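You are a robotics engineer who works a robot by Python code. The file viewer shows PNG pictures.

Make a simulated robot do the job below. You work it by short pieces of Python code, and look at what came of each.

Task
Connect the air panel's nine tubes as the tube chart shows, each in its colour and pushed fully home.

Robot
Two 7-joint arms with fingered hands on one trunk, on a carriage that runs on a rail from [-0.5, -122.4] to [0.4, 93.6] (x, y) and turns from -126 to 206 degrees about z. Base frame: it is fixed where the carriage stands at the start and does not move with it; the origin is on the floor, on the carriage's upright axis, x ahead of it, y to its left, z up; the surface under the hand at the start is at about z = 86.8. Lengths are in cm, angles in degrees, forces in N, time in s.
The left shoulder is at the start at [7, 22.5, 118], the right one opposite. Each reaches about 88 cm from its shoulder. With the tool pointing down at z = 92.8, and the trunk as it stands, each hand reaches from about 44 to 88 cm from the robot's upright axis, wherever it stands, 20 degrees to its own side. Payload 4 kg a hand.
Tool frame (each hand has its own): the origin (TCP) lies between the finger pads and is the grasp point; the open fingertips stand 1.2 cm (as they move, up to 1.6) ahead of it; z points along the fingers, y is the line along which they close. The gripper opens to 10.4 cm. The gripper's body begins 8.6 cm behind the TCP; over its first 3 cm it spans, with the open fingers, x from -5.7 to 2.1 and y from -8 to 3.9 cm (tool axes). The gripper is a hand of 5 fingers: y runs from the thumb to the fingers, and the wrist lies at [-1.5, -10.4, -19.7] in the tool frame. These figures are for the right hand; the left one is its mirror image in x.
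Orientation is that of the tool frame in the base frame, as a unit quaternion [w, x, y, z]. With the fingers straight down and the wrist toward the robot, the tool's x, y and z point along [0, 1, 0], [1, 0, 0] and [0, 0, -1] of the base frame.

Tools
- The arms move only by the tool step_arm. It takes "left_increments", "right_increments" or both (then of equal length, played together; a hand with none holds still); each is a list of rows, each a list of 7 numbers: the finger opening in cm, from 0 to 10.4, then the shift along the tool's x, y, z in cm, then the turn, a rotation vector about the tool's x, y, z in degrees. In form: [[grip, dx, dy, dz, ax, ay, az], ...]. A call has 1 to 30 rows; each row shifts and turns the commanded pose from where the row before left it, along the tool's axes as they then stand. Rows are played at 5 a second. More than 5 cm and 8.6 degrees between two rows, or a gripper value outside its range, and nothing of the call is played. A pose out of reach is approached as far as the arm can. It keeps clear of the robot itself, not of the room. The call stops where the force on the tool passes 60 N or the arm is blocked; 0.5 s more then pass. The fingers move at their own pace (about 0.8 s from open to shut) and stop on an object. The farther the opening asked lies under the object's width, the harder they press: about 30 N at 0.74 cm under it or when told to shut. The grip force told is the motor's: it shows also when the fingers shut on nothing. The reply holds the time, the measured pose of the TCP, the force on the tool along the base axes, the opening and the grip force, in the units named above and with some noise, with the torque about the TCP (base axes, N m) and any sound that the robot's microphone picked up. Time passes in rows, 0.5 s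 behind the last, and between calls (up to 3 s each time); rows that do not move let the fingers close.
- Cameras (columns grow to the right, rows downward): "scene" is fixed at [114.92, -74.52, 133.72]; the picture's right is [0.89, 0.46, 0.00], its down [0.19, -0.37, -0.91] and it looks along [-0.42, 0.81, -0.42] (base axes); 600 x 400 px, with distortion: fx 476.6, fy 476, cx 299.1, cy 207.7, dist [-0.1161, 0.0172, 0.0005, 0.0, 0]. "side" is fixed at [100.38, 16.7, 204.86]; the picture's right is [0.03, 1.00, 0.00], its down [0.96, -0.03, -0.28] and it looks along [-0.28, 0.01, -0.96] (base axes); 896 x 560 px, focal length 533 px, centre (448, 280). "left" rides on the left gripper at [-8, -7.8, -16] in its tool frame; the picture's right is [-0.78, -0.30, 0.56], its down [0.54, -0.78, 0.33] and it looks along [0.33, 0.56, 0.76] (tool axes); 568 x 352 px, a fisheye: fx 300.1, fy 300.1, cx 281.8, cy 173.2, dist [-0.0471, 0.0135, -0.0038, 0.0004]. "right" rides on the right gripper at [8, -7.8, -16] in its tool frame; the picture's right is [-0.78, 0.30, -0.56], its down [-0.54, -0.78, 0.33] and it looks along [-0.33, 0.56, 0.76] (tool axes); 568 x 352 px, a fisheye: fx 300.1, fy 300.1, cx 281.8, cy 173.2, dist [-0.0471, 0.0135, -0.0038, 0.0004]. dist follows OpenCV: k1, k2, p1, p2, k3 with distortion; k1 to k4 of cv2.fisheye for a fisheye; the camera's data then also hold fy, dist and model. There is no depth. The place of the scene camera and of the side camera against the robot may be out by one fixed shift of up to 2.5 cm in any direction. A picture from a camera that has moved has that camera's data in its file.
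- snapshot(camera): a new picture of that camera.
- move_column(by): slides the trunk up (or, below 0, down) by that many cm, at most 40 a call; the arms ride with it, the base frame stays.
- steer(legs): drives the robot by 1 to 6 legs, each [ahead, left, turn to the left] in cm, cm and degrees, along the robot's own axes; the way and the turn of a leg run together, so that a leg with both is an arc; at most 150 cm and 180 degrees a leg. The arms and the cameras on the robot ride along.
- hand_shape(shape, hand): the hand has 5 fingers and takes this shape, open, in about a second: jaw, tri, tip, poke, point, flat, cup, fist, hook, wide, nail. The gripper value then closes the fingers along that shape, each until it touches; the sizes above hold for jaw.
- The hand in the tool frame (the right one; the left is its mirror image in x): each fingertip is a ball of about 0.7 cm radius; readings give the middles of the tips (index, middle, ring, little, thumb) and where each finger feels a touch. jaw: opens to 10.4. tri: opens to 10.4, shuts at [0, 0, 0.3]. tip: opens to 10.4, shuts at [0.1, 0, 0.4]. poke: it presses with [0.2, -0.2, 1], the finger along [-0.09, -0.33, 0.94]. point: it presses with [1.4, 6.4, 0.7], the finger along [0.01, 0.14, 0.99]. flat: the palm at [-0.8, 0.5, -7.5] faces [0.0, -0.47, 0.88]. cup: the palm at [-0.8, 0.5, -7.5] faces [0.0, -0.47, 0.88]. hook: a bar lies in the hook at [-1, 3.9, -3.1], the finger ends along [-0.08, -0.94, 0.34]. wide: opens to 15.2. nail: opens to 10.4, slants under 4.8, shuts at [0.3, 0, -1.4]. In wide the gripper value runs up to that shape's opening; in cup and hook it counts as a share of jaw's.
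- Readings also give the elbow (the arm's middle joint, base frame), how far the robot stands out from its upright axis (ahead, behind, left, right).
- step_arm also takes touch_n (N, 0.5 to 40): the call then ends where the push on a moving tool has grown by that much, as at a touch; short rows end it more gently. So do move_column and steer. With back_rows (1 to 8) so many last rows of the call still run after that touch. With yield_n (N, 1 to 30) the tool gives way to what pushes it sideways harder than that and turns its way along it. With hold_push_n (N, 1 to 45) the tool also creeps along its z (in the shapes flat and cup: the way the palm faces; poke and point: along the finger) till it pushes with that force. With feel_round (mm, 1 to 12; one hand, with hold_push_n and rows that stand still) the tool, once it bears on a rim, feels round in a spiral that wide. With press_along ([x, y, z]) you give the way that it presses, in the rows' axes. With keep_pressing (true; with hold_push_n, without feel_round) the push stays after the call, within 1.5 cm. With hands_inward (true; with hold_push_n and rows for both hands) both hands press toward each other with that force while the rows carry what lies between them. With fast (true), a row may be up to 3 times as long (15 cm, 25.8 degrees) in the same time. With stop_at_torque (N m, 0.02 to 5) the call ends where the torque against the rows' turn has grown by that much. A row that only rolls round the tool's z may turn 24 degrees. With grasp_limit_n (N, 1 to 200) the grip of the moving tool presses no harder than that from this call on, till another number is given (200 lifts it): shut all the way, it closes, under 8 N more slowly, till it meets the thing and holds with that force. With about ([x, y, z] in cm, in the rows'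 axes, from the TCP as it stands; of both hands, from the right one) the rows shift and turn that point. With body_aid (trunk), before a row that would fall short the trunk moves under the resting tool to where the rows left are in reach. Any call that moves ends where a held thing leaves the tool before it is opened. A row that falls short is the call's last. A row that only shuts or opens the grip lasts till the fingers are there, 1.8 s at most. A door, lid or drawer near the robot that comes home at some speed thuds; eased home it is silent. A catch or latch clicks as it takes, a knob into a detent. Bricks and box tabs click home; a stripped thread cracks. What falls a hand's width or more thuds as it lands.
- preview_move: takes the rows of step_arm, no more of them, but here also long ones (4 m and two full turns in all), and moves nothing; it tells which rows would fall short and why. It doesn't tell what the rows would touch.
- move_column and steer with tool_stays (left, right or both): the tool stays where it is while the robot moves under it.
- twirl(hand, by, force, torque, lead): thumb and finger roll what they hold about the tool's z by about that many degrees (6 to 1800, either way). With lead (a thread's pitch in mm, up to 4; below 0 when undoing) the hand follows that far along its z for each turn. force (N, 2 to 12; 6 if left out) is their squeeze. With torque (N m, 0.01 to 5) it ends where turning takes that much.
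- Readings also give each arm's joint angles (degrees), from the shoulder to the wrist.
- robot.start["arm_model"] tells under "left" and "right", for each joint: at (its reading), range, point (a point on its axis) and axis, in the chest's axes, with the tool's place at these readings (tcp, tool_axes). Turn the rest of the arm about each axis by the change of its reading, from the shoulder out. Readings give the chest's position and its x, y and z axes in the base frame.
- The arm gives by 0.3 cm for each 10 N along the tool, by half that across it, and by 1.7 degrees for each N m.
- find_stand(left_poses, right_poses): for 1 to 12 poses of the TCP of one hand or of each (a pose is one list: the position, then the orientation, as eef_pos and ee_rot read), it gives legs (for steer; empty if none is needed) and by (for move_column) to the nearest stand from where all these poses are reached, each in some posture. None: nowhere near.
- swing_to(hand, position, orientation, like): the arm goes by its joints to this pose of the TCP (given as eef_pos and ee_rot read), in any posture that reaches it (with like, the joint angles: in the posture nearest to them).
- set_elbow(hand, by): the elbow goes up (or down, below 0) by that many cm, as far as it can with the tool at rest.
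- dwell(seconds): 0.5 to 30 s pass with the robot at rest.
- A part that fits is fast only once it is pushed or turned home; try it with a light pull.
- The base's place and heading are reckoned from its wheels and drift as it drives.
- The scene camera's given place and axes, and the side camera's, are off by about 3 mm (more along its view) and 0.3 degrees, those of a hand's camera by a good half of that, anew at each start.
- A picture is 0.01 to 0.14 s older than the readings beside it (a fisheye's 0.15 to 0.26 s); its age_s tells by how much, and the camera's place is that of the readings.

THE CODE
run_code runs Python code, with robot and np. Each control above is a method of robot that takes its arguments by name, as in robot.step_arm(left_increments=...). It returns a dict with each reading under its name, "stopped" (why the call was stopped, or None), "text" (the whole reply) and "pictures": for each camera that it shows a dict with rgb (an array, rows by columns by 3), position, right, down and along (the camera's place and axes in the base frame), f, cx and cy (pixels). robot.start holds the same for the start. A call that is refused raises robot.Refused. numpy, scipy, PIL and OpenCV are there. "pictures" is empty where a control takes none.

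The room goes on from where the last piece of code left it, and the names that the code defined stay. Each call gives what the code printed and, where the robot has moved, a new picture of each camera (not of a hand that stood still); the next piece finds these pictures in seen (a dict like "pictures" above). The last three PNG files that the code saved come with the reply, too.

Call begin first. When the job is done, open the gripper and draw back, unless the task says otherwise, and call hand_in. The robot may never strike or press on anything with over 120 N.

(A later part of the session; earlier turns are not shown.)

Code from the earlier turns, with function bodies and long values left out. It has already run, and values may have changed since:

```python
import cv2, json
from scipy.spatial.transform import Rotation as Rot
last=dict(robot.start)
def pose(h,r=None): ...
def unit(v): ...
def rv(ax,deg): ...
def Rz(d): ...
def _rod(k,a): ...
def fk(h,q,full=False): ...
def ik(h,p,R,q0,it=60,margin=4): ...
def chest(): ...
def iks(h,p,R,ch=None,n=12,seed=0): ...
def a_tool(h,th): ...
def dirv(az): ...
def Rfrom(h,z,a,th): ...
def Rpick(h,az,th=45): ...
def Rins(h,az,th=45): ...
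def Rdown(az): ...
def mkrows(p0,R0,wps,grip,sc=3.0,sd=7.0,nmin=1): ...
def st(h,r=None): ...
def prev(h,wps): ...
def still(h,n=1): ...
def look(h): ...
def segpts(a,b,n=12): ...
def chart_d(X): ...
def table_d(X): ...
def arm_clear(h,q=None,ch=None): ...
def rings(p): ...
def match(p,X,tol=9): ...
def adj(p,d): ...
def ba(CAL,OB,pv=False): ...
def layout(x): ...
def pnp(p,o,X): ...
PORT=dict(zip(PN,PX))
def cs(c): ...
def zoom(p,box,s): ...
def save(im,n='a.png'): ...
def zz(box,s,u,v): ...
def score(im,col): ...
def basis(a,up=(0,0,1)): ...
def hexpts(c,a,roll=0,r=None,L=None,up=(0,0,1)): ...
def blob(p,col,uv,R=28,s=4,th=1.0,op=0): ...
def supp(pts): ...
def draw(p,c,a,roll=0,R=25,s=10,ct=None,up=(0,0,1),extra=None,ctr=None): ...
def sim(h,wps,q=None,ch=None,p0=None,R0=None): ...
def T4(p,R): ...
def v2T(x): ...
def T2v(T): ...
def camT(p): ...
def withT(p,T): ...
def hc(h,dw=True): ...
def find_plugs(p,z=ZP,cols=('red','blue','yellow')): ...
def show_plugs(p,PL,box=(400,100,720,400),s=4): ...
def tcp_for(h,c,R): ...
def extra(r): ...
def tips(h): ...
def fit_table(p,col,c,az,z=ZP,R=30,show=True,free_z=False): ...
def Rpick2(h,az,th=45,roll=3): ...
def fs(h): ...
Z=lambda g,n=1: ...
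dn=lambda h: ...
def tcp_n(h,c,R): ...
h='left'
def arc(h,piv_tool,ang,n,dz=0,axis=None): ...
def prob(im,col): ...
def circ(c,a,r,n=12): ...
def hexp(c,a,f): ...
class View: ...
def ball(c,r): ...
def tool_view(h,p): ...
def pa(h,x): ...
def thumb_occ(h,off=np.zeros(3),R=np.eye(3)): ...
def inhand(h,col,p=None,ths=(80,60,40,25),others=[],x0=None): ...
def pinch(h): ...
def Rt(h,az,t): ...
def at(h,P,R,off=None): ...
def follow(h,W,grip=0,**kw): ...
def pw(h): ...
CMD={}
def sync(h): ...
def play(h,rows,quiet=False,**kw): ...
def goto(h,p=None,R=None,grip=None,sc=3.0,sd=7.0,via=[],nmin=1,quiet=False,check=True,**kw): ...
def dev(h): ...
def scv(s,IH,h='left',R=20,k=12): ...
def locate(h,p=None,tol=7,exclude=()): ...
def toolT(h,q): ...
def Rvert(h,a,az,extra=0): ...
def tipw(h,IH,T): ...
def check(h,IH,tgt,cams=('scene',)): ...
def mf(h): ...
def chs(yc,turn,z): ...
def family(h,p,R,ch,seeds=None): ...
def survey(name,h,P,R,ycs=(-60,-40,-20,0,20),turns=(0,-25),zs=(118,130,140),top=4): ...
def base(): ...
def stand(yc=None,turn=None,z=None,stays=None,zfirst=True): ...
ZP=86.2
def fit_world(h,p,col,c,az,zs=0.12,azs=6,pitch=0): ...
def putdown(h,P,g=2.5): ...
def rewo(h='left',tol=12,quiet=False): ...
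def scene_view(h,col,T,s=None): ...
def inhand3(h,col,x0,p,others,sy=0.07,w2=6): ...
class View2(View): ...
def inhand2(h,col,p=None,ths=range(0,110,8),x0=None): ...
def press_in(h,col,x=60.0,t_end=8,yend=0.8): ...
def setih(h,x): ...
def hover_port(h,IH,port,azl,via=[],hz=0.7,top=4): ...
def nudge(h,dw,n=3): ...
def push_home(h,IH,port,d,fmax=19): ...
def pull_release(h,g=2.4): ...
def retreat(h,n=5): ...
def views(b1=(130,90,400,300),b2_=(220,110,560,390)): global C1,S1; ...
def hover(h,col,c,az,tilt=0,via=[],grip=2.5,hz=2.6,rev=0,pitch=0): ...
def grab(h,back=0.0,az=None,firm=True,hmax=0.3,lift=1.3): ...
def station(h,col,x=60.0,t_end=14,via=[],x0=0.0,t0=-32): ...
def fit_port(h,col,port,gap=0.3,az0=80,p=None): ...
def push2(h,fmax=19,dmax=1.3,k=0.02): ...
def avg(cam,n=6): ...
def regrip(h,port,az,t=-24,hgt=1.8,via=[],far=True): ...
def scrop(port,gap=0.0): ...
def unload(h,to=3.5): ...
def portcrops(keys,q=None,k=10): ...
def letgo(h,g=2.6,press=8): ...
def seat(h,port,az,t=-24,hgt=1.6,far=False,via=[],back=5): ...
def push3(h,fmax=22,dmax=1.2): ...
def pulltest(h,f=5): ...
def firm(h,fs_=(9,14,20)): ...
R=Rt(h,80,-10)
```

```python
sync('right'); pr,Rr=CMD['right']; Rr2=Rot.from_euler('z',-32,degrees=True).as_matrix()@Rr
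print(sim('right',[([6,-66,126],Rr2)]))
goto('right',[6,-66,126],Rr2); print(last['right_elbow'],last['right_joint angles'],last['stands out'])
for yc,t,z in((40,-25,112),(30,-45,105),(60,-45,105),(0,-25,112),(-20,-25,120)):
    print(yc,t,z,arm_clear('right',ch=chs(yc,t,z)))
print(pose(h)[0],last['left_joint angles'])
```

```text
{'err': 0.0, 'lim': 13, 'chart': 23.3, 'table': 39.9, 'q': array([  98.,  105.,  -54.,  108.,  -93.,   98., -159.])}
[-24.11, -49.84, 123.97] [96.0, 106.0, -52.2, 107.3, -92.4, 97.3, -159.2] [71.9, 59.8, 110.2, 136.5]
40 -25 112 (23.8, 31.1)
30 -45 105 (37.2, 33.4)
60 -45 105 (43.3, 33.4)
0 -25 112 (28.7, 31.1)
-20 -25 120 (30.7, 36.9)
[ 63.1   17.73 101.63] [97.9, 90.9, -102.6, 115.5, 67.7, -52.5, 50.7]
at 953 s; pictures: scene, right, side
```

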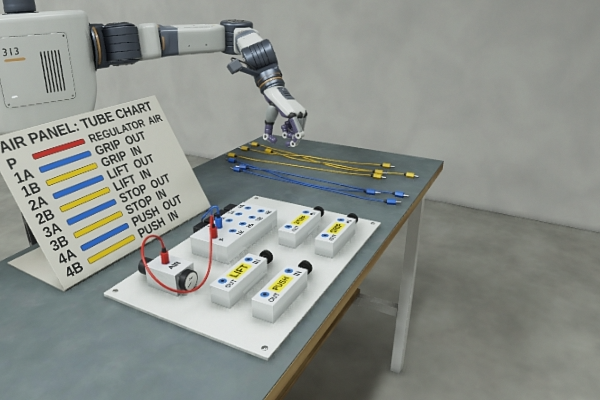

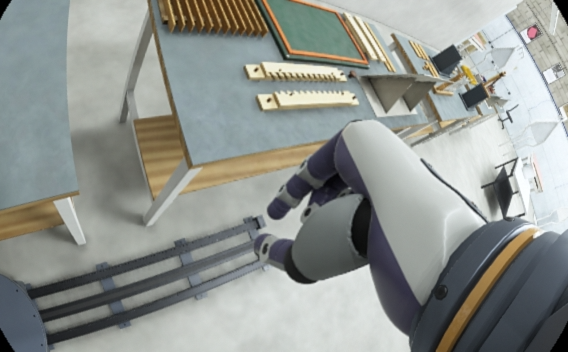

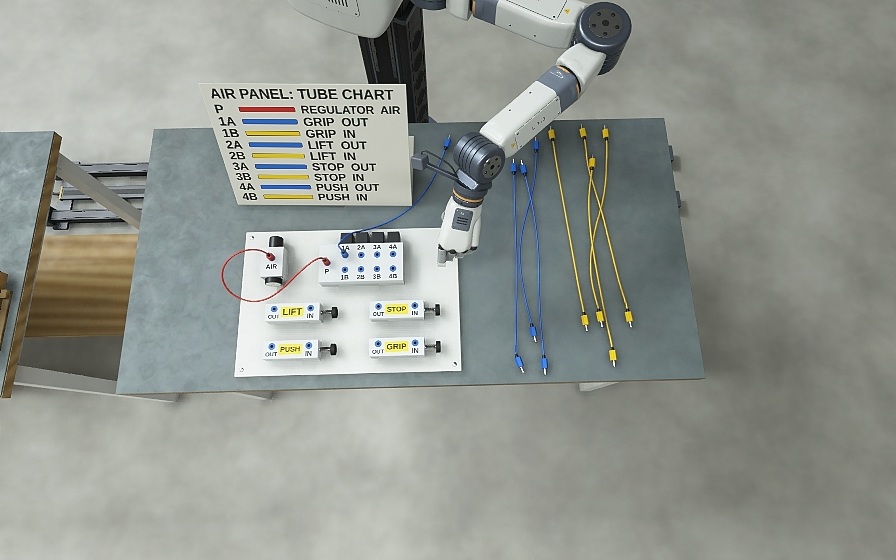

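```python
R=Rt(h,45,0); goto(h,at(h,[66,10,112],R),R); rewo(h)
stand(42,-25,114,zfirst=False)
print(pw(h)); q=rewo(h)
R=Rt(h,20,0); goto(h,at(h,[58,62,98],R),R); q=hc(h); save(zoom(q,(0,0,568,352),2.5),'a.png')
S1=avg('side',3); save(zoom(S1,(490,110,660,390),5),'b.png')
```

```text
rewo n 15 e 0.1 d [ 0.14  0.01 -0.06] dev [0.05 0.07 0.02] WO [ 0.05  0.16 -0.42]
stand [  0.1   42.08 -24.7 ] [  0.22  41.9  113.87] clear (44.9, 21.8) (23.6, 32.1) elbow [39.0, 84.47, 116.8]
[ 66.42  52.34 101.64]
rewo: only 0
at 963 s; pictures: scene, right, left, side, a.png, b.png
```

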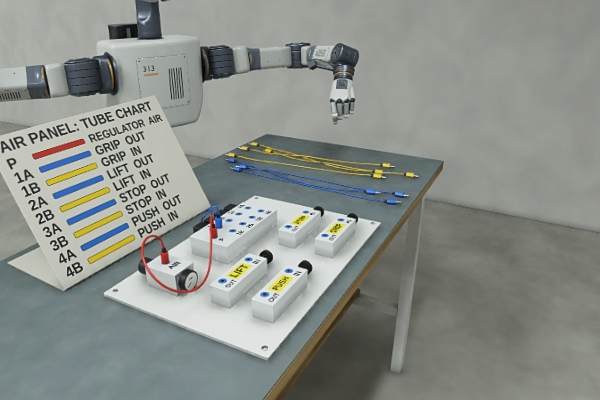

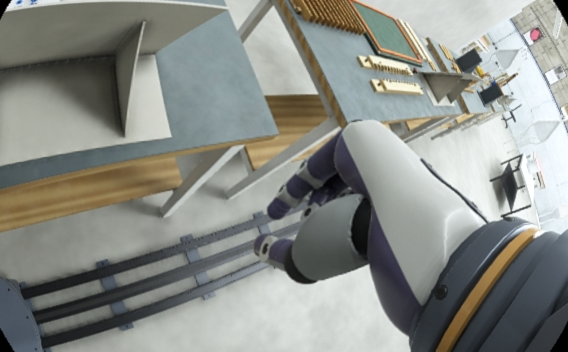

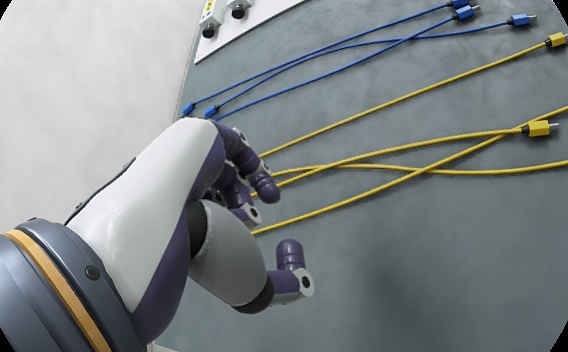

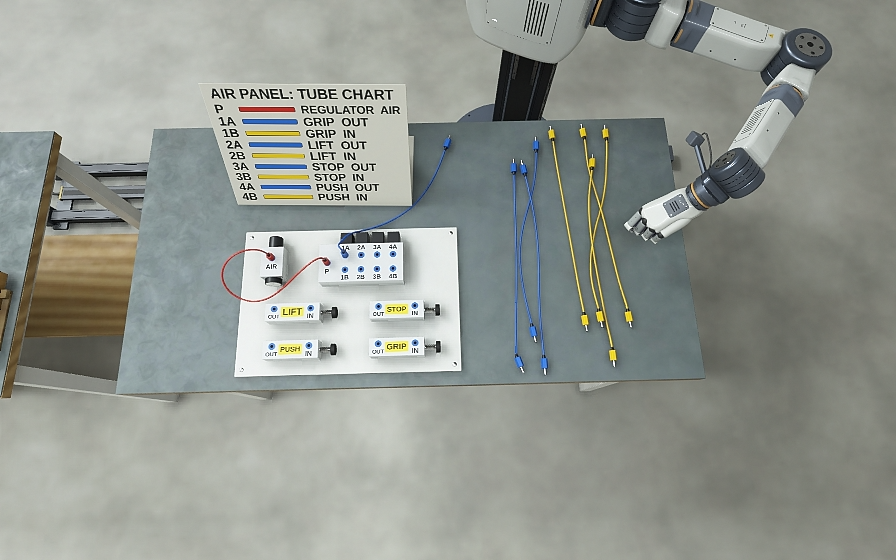

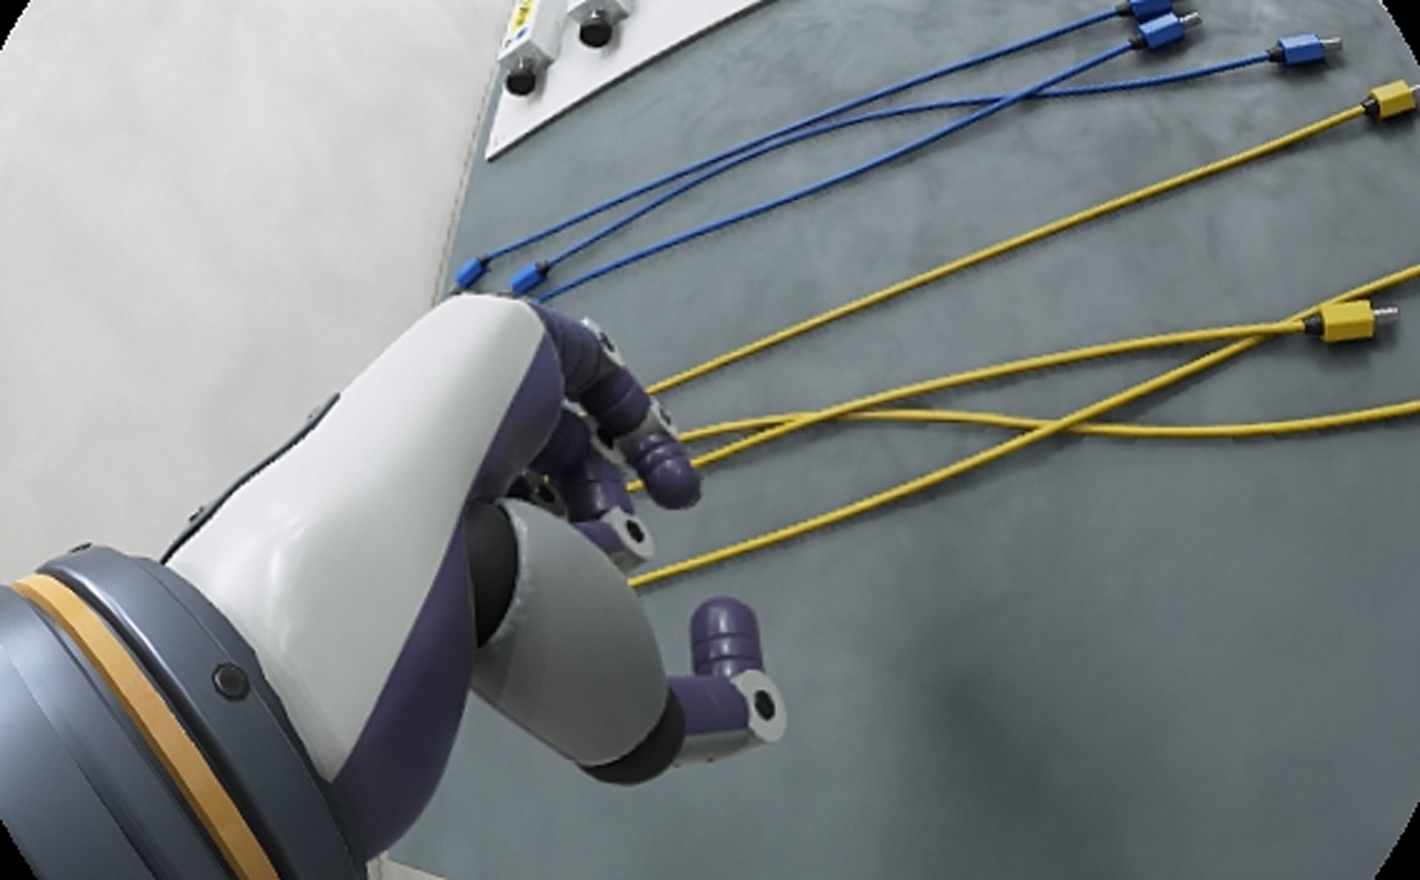

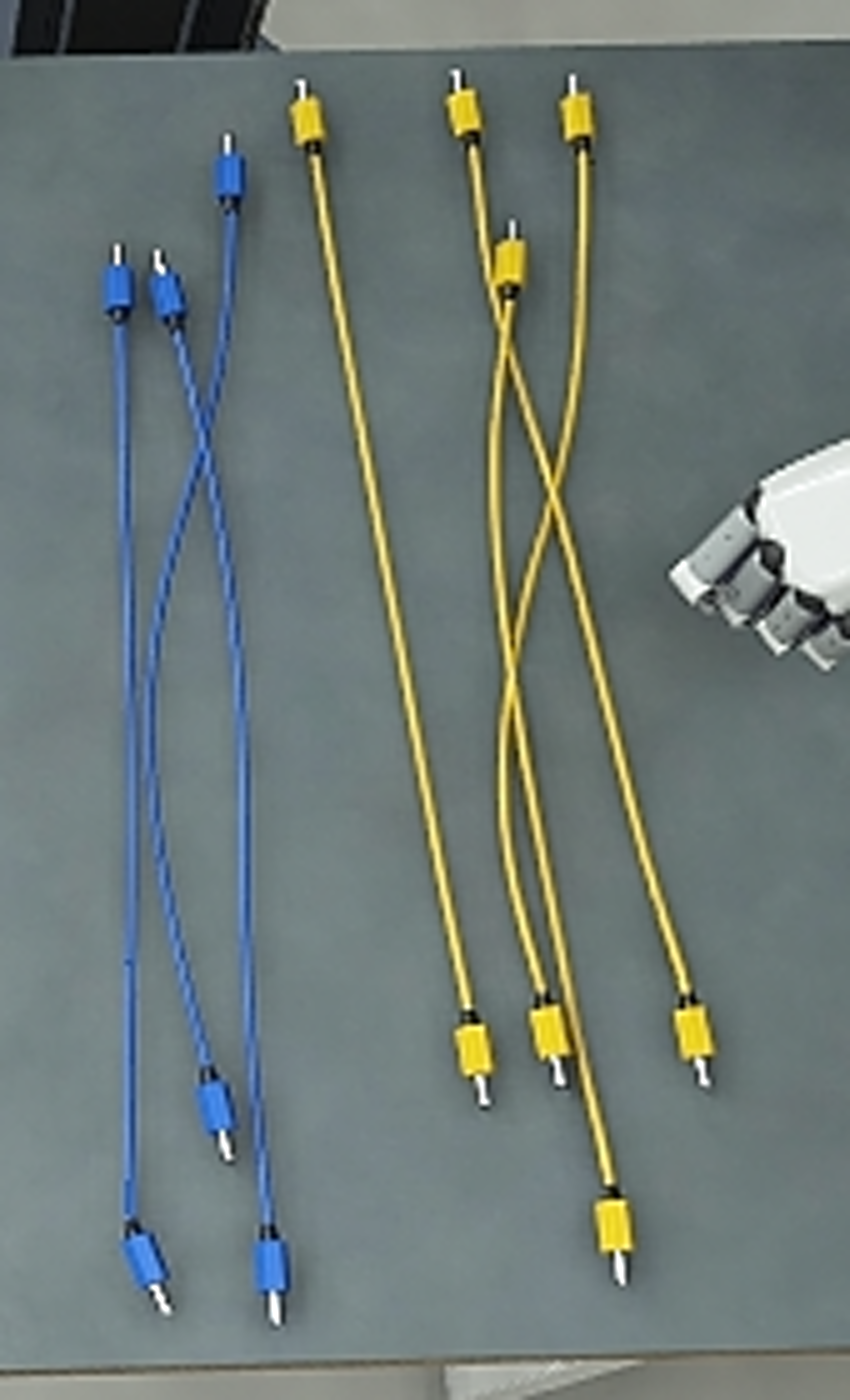

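```python
goto(h,CMD[h][0]+[4,0,2]); stand(54,-45,112)
print(pw(h),last['left_joint angles'])
for tl in(6,9,12):
    R=Rt(h,-1,tl); print(tl,sim(h,[(at(h,[84.59,55.07,92],R),R),(at(h,[84.59,55.07,86.2],R),R)]))
```

```text
stand [ -0.03  53.86 -44.7 ] [  0.26  53.92 112.27] clear (44.1, 19.5) (41.7, 37.0) elbow [46.78, 86.76, 112.63]
[65.01 51.7  98.04] [101.2, 88.3, -94.1, 98.7, 113.6, -66.8, -38.3]
6 {'err': 0.0, 'lim': 30, 'chart': 45.7, 'table': 12.2, 'q': array([ 83.,  62., -95.,  36., 134., -67., -85.])}
9 {'err': 0.001, 'lim': 32, 'chart': 45.7, 'table': 12.1, 'q': array([ 83.,  65., -95.,  42., 132., -63., -84.])}
12 {'err': 0.0, 'lim': 33, 'chart': 45.7, 'table': 12.1, 'q': array([ 83.,  68., -96.,  47., 131., -59., -84.])}
at 969 s; pictures: scene, right, left, side
```

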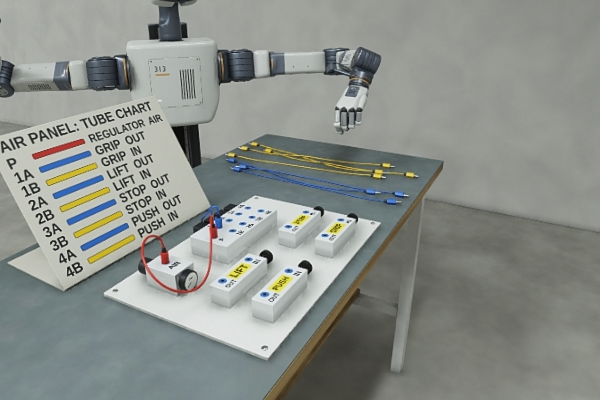

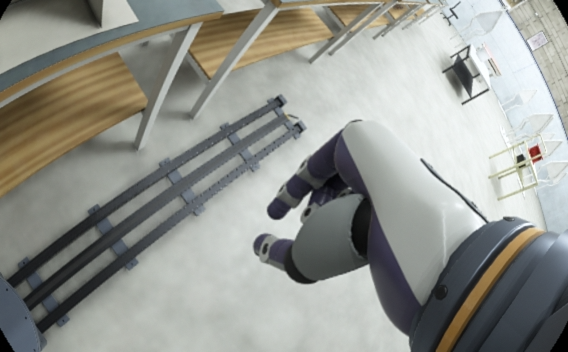

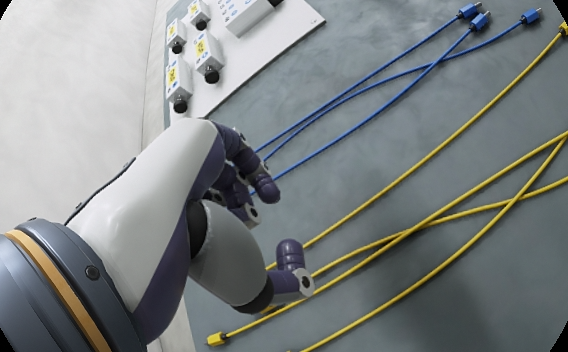

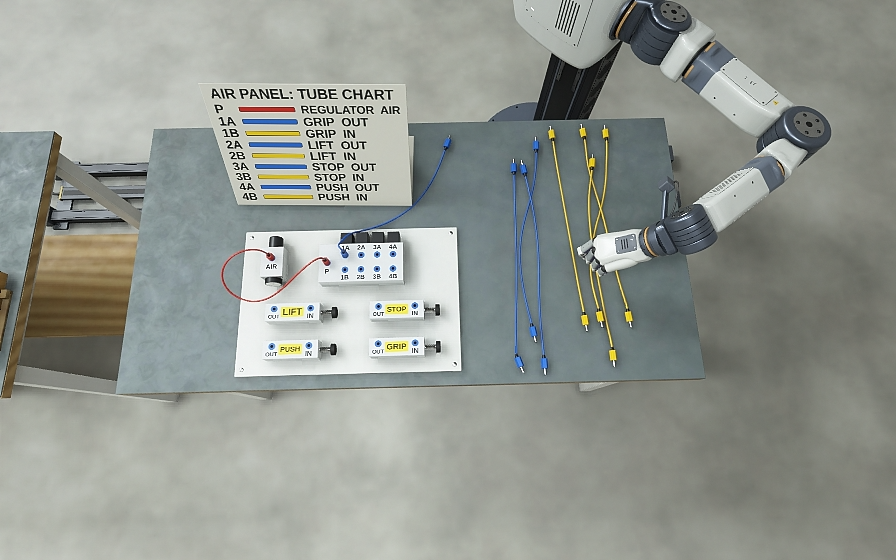

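```python
im=hover(h,'yellow',[84.59,55.07,ZP],0,tilt=6); save(im)
```

```text
{'err': 0.0, 'lim': 31, 'chart': 45.7, 'table': 12.3, 'q': array([ 83.,  63., -95.,  38., 133., -66., -84.])}
plug [84.61 55.12 86.19] 2.0 roll -10 shift [ 0.02  0.05 -0.01] [-0.06  0.1  -0.16]
at 972 s; pictures: scene, left, side, a.png
```

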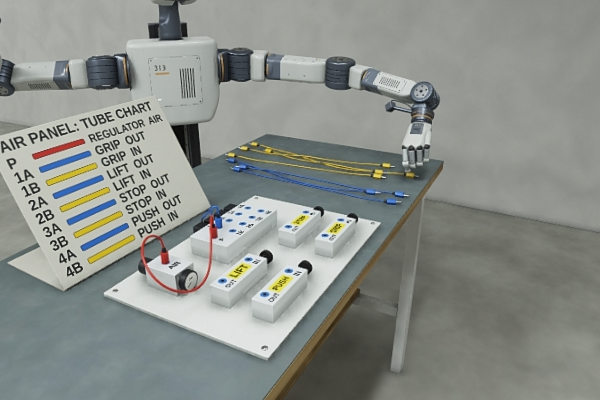

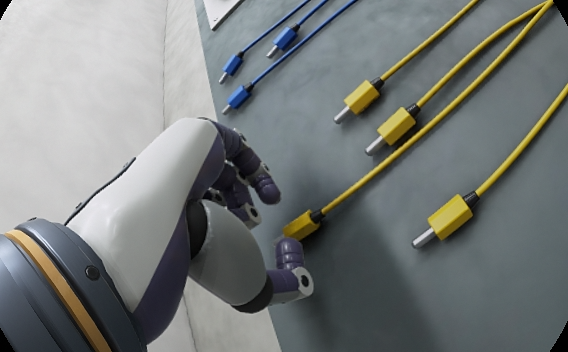

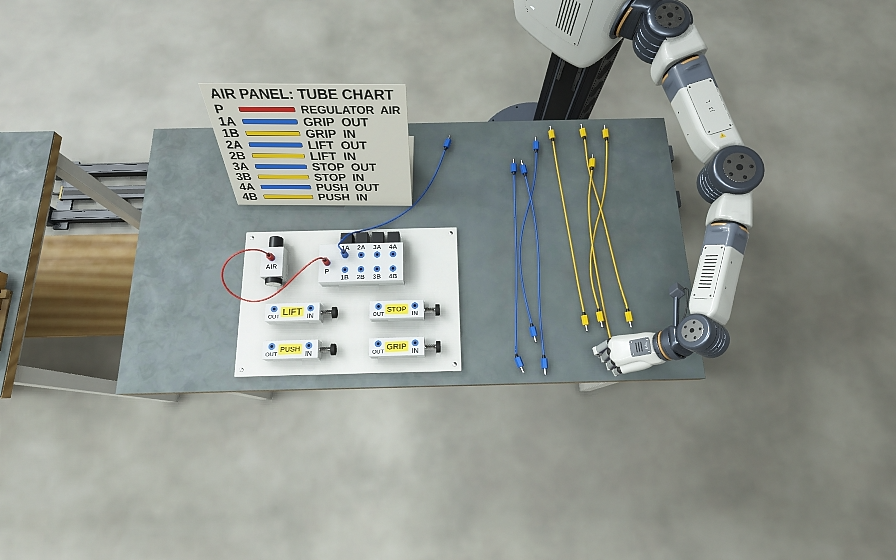

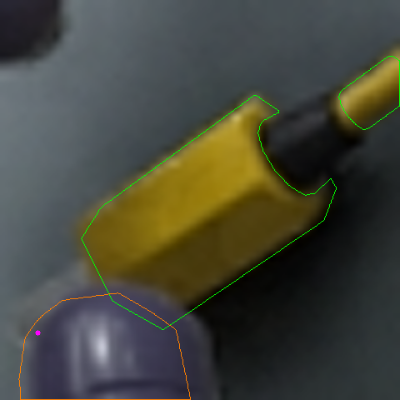

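```python
im=grab(h,back=0.1); IH=inhand2(h,'yellow',ths=range(70,120,6)); print(IH['x'])
save(np.hstack([im,cv2.resize(IH['img'],(440,440))]))
```

```text
pressed [84.6  55.09 86.49] [0.26, 0.01, 2.35] [[-0.58, 1.51, -0.65], None, None, None, None]
shut 1.14 5.4 [[-0.42, 0.99, -1.22], None, None, None, [-0.36, -0.86, -1.34]]
9 0.92 8.5 [[-0.32, 0.58, -1.33], None, None, None, [-0.27, -0.88, -1.2]]
14 0.7 14.0 [[-0.26, 0.6, -1.13], None, None, None, [-0.27, -0.91, -1.24]]
18 0.71 18.0 [[-0.34, 0.53, -1.14], None, None, None, [-0.3, -0.93, -1.17]]
[ 0.09 -0.44  0.09 90.27  0.16 19.58]
at 986 s; pictures: scene, left, side, a.png
```

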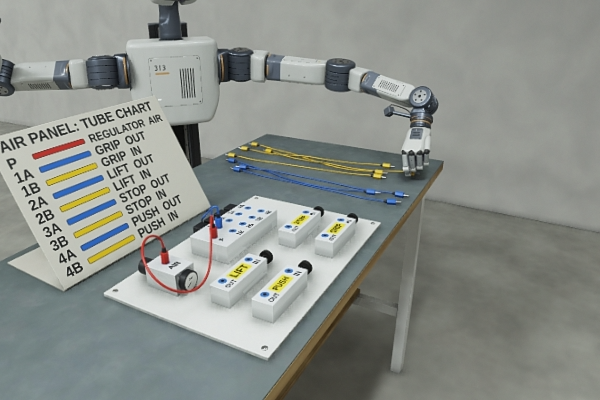

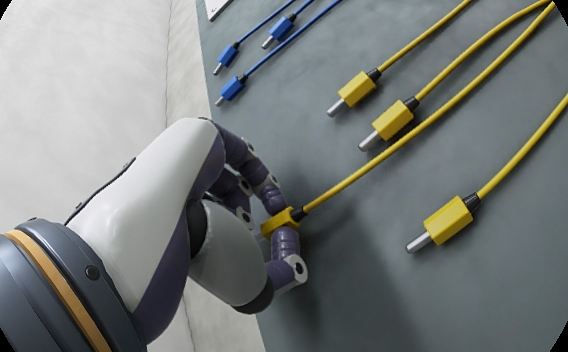

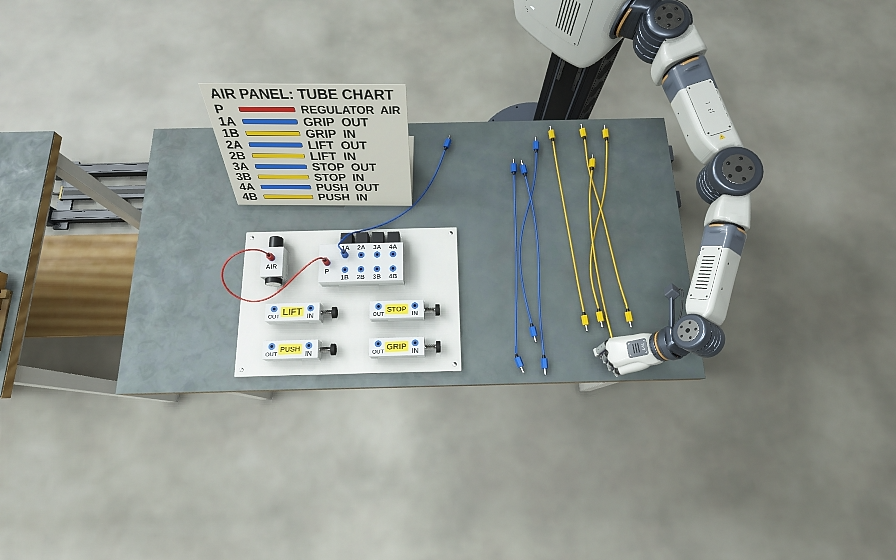

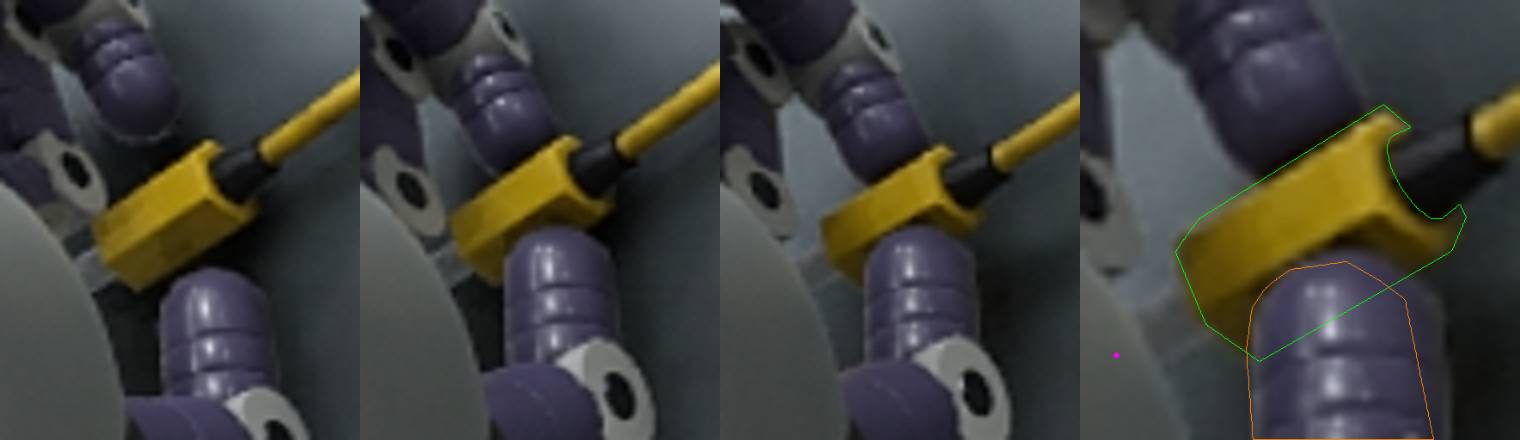

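```python
R=Rt(h,25,0); goto(h,at(h,[72,46,93],R),R,via=[(CMD[h][0]+[-1,0,4],CMD[h][1])],sc=1.5,sd=4)
stand(32,-25,118,stays='left'); print(pw(h),last[h+'_grip_width'],last.get(h+'_touch'),last['left_joint angles'])
R=Rt(h,70,-8); goto(h,at(h,[64,28,94],R),R,sc=1.5,sd=4)
stand(8,-25,124,stays='left'); print(pw(h),last[h+'_grip_width'],last.get(h+'_touch'),last['left_joint angles'])
rewo(h); IH=inhand2(h,'yellow',ths=range(70,120,6)); print(IH['x']); save(IH['img'])
```

```text
stand [ -0.01  32.81 -25.1 ] [  0.29  32.47 118.15] clear (36.5, 18.6) (25.4, 35.4) elbow [42.0, 72.1, 116.54]
[72.04 46.43 92.61] 0.64 [[0.03, 0.51, -0.84], None, None, None, [-0.26, -0.78, -1.19]] [81.7, 69.4, -90.2, 77.3, 112.7, -51.5, -41.2]
stand [  0.08   7.33 -25.3 ] [ -0.09   7.35 124.28] clear (18.0, 19.6) (30.7, 40.4) elbow [32.85, 54.14, 123.36]
[63.94 27.61 94.05] 0.67 [[0.05, 0.41, -0.9], None, None, None, [-0.24, -0.79, -1.17]] [76.7, 89.3, -97.5, 106.6, 68.6, -34.0, 36.2]
rewo n 9 e 0.06 d [-0.1  -0.01 -0.05] dev [0.   0.01 0.  ] WO [-0.05  0.15 -0.48]
[  0.04  -0.37   0.08 107.5   -4.84  29.17]
at 1011 s; pictures: scene, right, left, side, a.png
```

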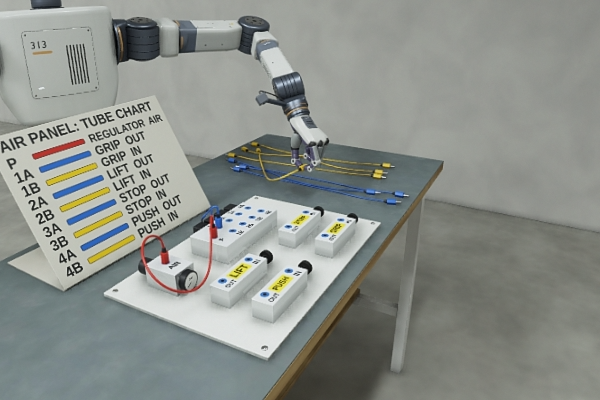

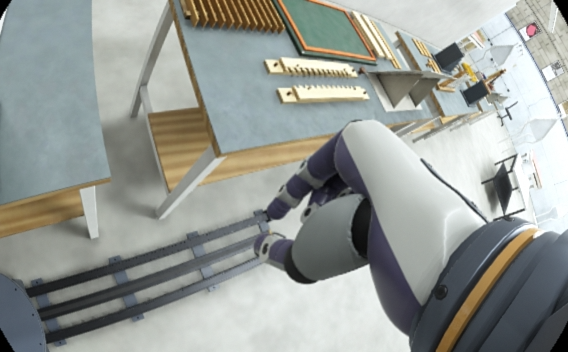

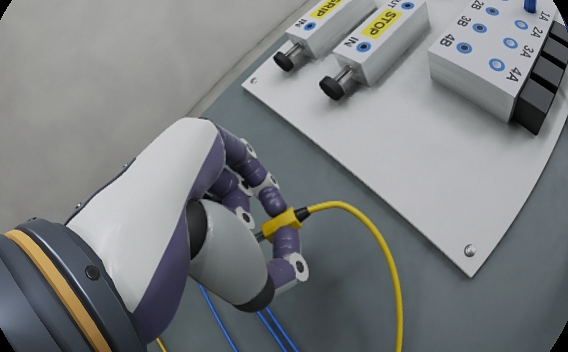

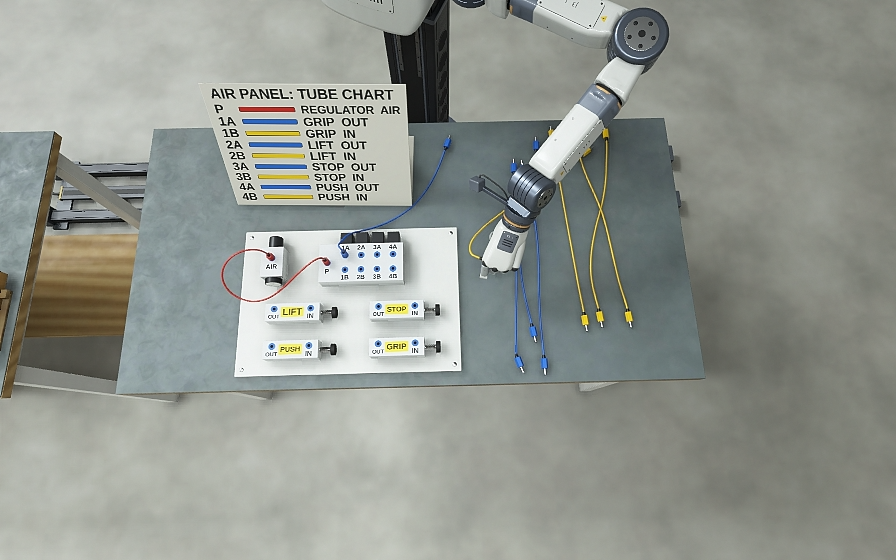

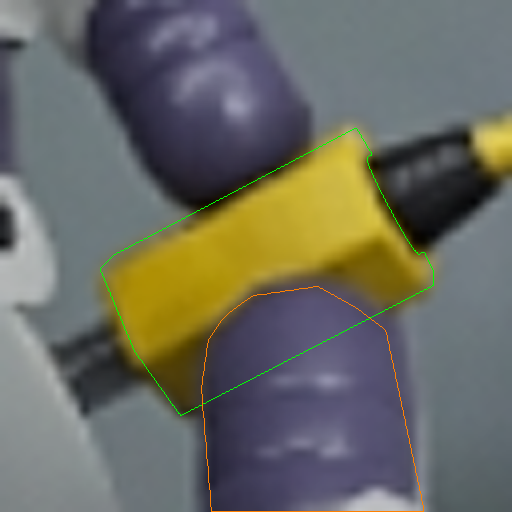

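```python
IH=station(h,'yellow',via=[(at(h,[62,20,94],Rt(h,92,-20)),Rt(h,92,-20))],x0=IH['x'][0])
```

```text
rewo n 11 e 0.1 d [-0.07  0.03  0.02] dev [ 0.1  -0.01 -0.05] WO [-0.12  0.18 -0.45]
  arc [59.49 10.24 89.53] [-0.04, 1.79, 1.1] 0.71 [ 0.28 -0.32  0.19 65.08  2.75 17.51]
  mid [59.61 10.45 89.21] [0.19, 3.18, 1.66] 0.71 [ 0.34 -0.36  0.15 55.04  2.58  7.7 ]
  lean [59.68 10.02 89.3 ] [-0.19, 1.78, 0.42] 0.69 [ 1.09 -0.35  0.12 38.76 -0.96 -2.19]
  more [59.74  9.93 89.  ] [0.52, 2.51, 0.54] 0.69 [ 1.64 -0.39  0.09 38.18 -2.85 -4.34]
  more [59.66  9.9  89.09] [0.28, 3.84, 0.5] 0.69 [ 1.78 -0.37  0.07 37.84 -3.99 -5.84]
 inhand [ 0.68 -0.08  0.19 23.62 -1.64 16.34] [ 0.94 -0.02  1.65] 0.54 [[-0.24, 0.52, -1.12], None, None, None, [-0.2, -0.87, -1.09]]
at 1032 s; pictures: scene, left, side, a.png
```

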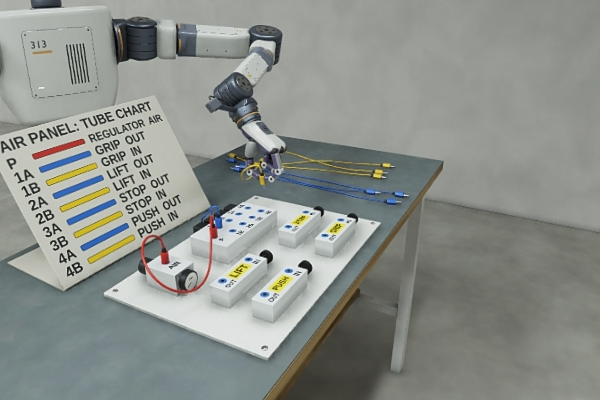

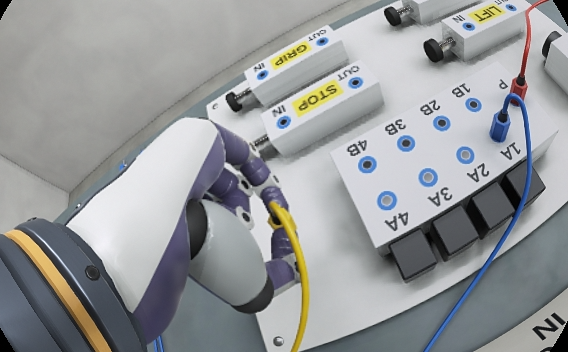

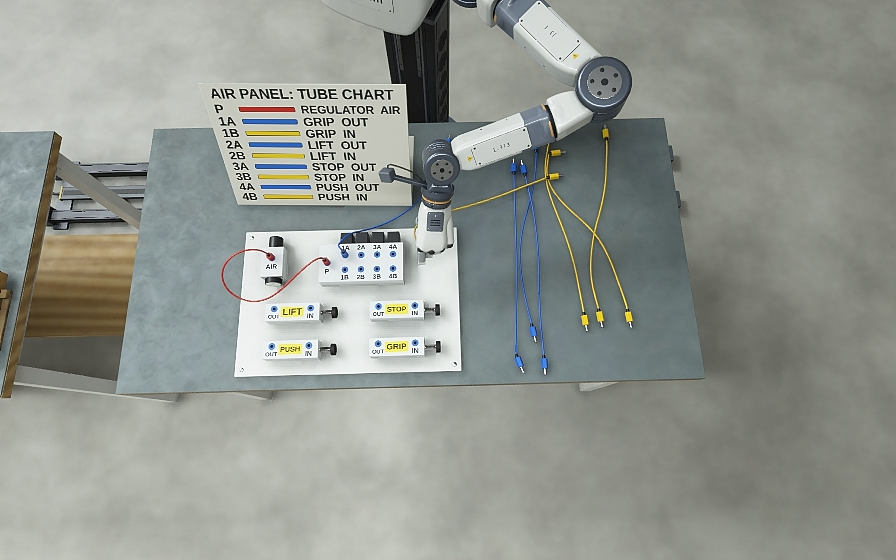

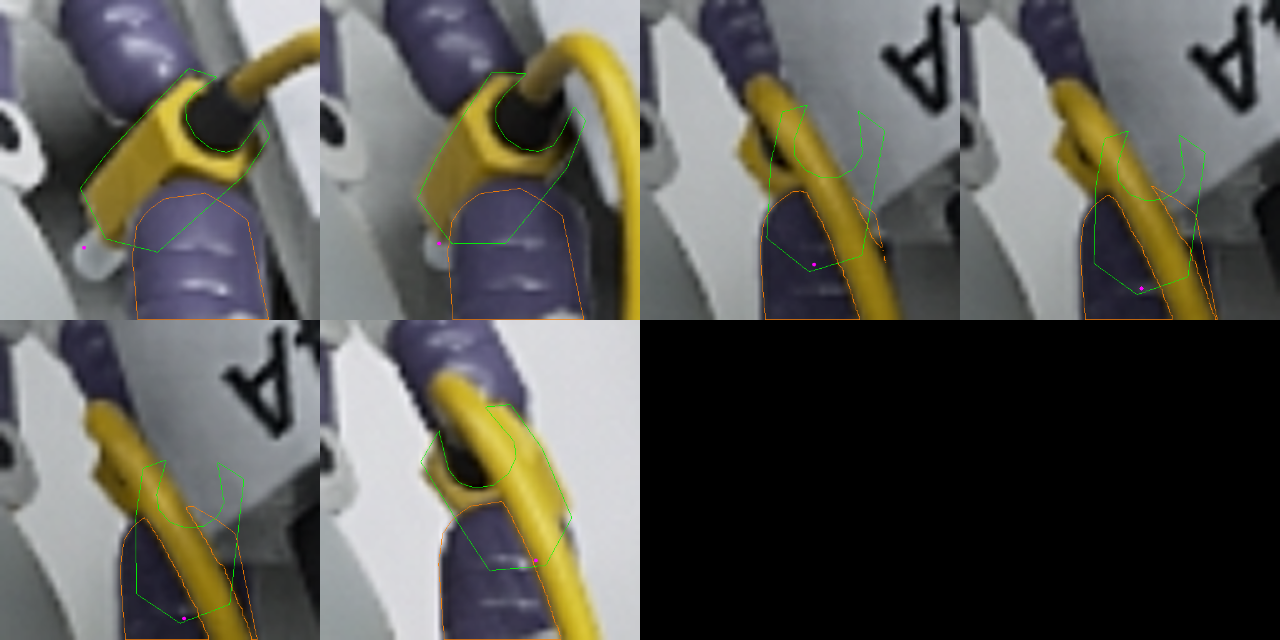

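```python
R=Rvert(h,IH['a'],55); goto(h,at(h,[65,6,96],R),R,sc=1.5,sd=5); q=rewo(h)
Ca=avg('scene',4); I2=inhand2(h,'yellow',ths=range(8,70,6)); print(I2['x'])
save(np.hstack([scv(Ca,IH,R=16,k=16),I2['img']]))
```

```text
rewo n 9 e 0.07 d [ 0.25 -0.04  0.05] dev [-0.34 -0.03 -0.05] WO [ 0.13  0.13 -0.4 ]
[  0.55  -0.08   0.13  35.13  -2.82 -19.31]
at 1035 s; pictures: scene, left, side, a.png
```

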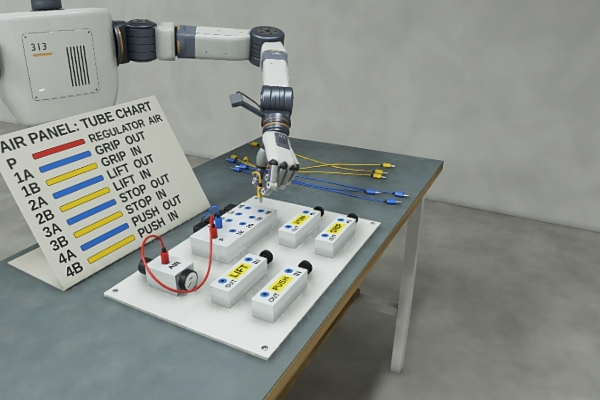

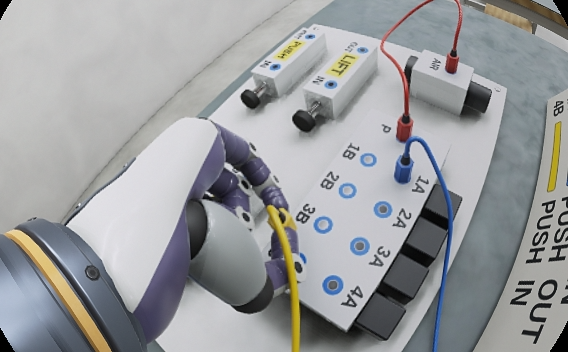

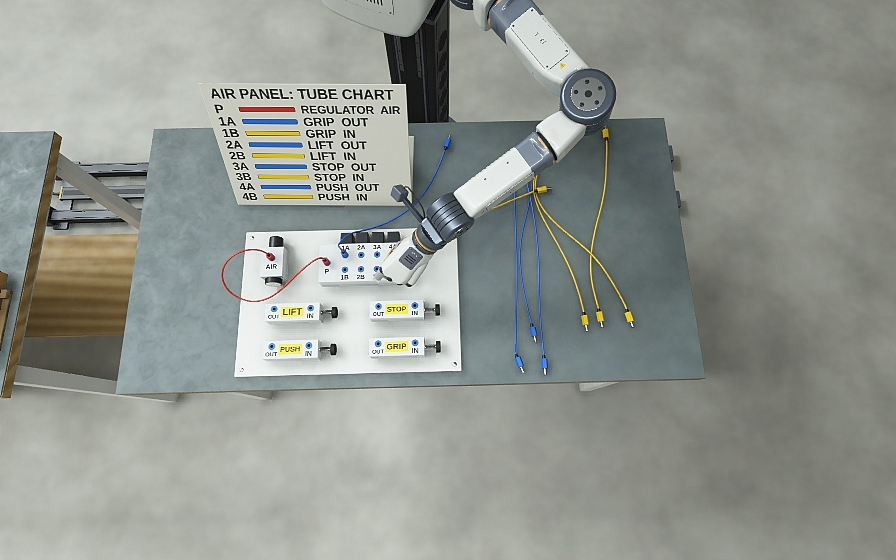

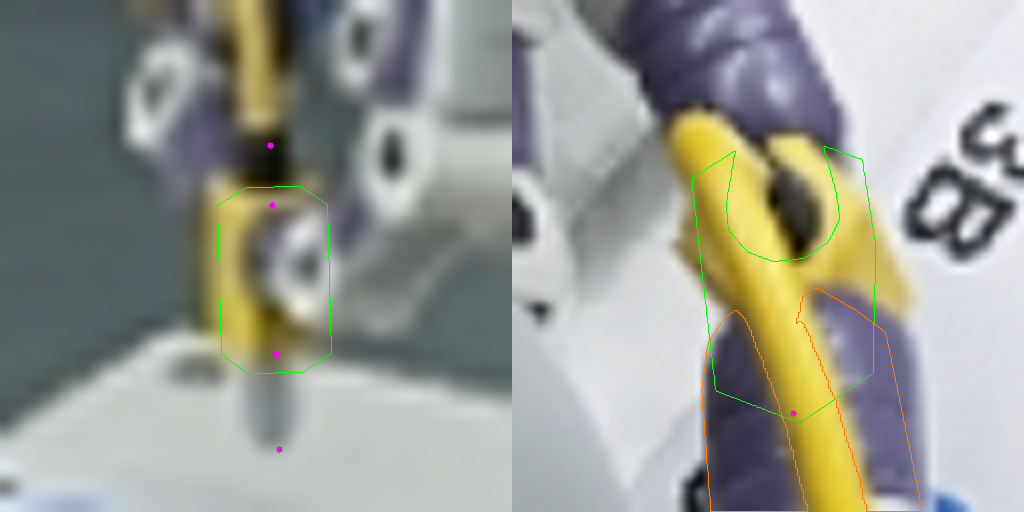

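```python
d,im=hover_port(h,IH,'1B',50,top=3.5); save(im)
```

```text
{'err': 0.0, 'lim': 46, 'chart': 15.0, 'table': 15.5, 'q': array([  79.,   49., -101.,   88.,   84.,  -27.,   34.])}
 n 4 d [-0.12  0.11  1.29]
 n 4 d [ 0.12 -0.    0.67] [0.6, -0.1, -0.4] 0.54
at 1039 s; pictures: scene, left, side, a.png
```

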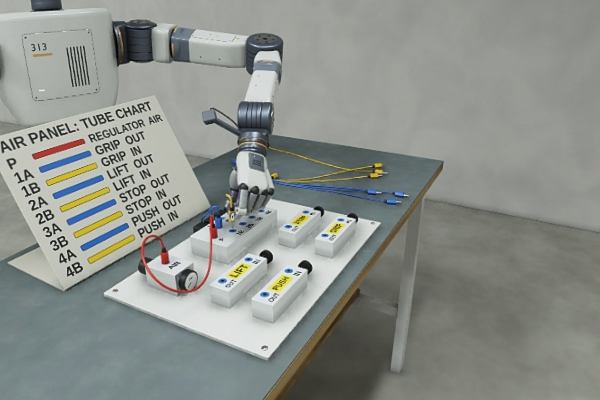

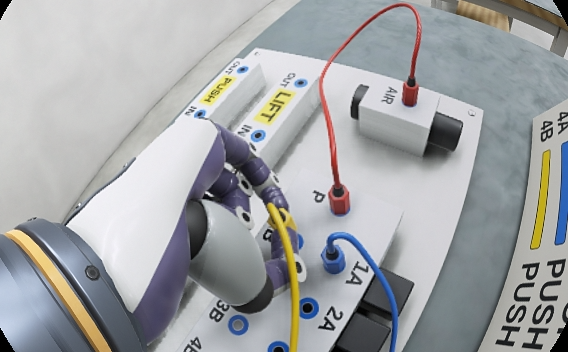

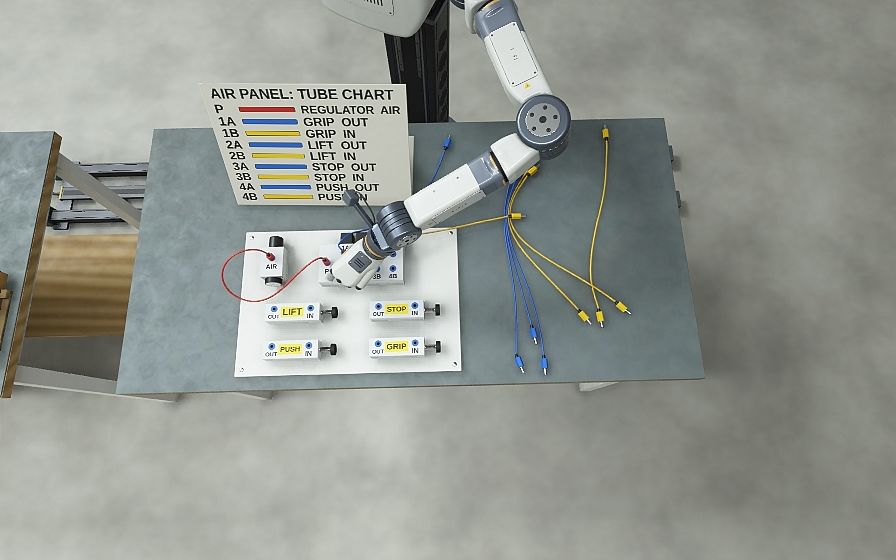

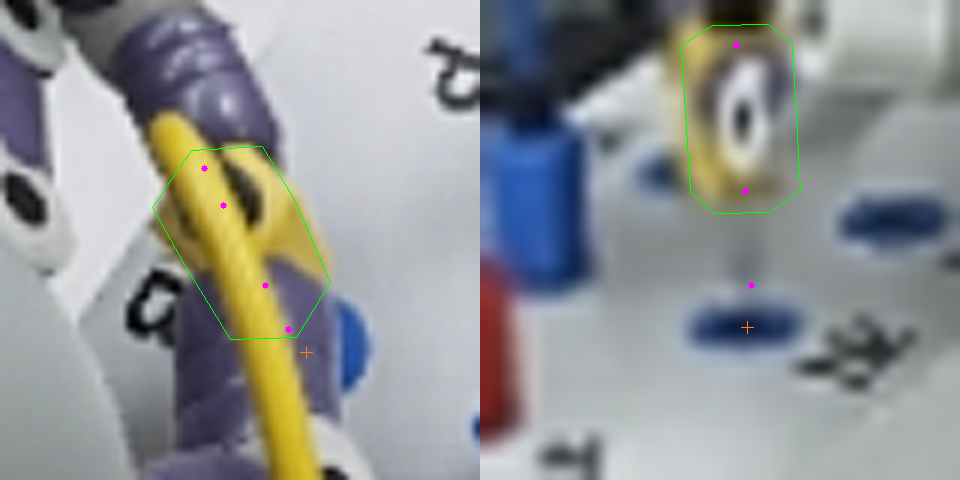

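```python
def enter(h,d,fstop=5.5,dstop=1.0):
    zt=pose(h)[0][2]-d[2]; F0=mf(h); log=[]; why='?'
    if np.linalg.norm(F0)>1: print(' preload',F0)
    F,s_=nudge(h,[0,0,-(d[2]-0.15)]); c0=CMD[h][0][:2].copy()
    for i in range(24):
        lat=np.linalg.norm(F[:2]); dz=0.15 if lat<3.5 else 0.05
        dl=np.clip(0.04*F[:2],-.12,.12) if np.linalg.norm(CMD[h][0][:2]-c0)<0.45 else np.zeros(2)
        F,s_=nudge(h,np.r_[dl,-dz]); dep=zt-pose(h)[0][2]; tq=np.linalg.norm(last[h+'_wrist_torque']); w=last[h+'_grip_width']
        log.append(f'{dep:.2f}:{F[2]:.1f}/{np.linalg.norm(F[:2]):.1f}')
        if w<0.15: why='slip'; break
        if tq>0.25: why='torque'; break
        if F[2]>fstop: why='rim' if dep<0.35 else 'in'; break
        if dep>dstop: why='in'; break
    print(' enter',' '.join(log),why,'w',w,'tq',round(tq,2),'moved',CMD[h][0][:2]-c0,last.get(h+'_touch')); return why
def finish(h,port,back=5):
    play(h,Z(0,3),grasp_limit_n=25,quiet=True); why,sn=push3(h,dmax=1.4); ims=[scrop(port)]
    if why!='force': save(np.hstack(ims+[zoom(look(h),(235,170,325,280),4)])); raise RuntimeError(why)
    fast=pulltest(h); ims.append(scrop(port)); print(port,'FAST' if fast else 'NOT FAST')
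    letgo(h,press=8 if fast else 20); ims.append(zoom(look(h),(235,170,325,280),4))
    if fast and back: retreat(h,back)
    ims.append(scrop(port)); save(np.hstack(ims)); return fast
why=enter(h,d)
if why=='in': fast=finish(h,'1B')
else: save(check(h,IH,PORT['1B'])[2])
```

```text
enter 0.03:-0.1/0.2 0.10:-0.1/0.2 0.35:1.2/1.4 0.38:1.3/0.4 0.58:2.8/0.2 0.64:4.0/0.2 0.81:2.9/1.2 0.87:3.3/0.1 0.92:5.2/0.6 0.98:6.2/0.9 in w 0.55 tq 0.06 moved [-0.1   0.08] [[-0.14, 0.5, -1.08], None, None, None, [-0.15, -0.83, -1.09]]
  >> ['heard: snap']
 push 0.16:8/1 0.21:10/0 0.30:13/2 0.64:11/0* 0.68:15/1 0.82:18/1 0.77:20/2 0.78:22/1 0.95:26/1 force w 0.77
 pull 0.00:1.2 -0.04:-1.1 0.01:-3.2 0.09:-5.6 w 0.43
1B FAST
 retreat [0.5, -0.1, 0.2] None
at 1081 s; pictures: scene, left, side, a.png
```

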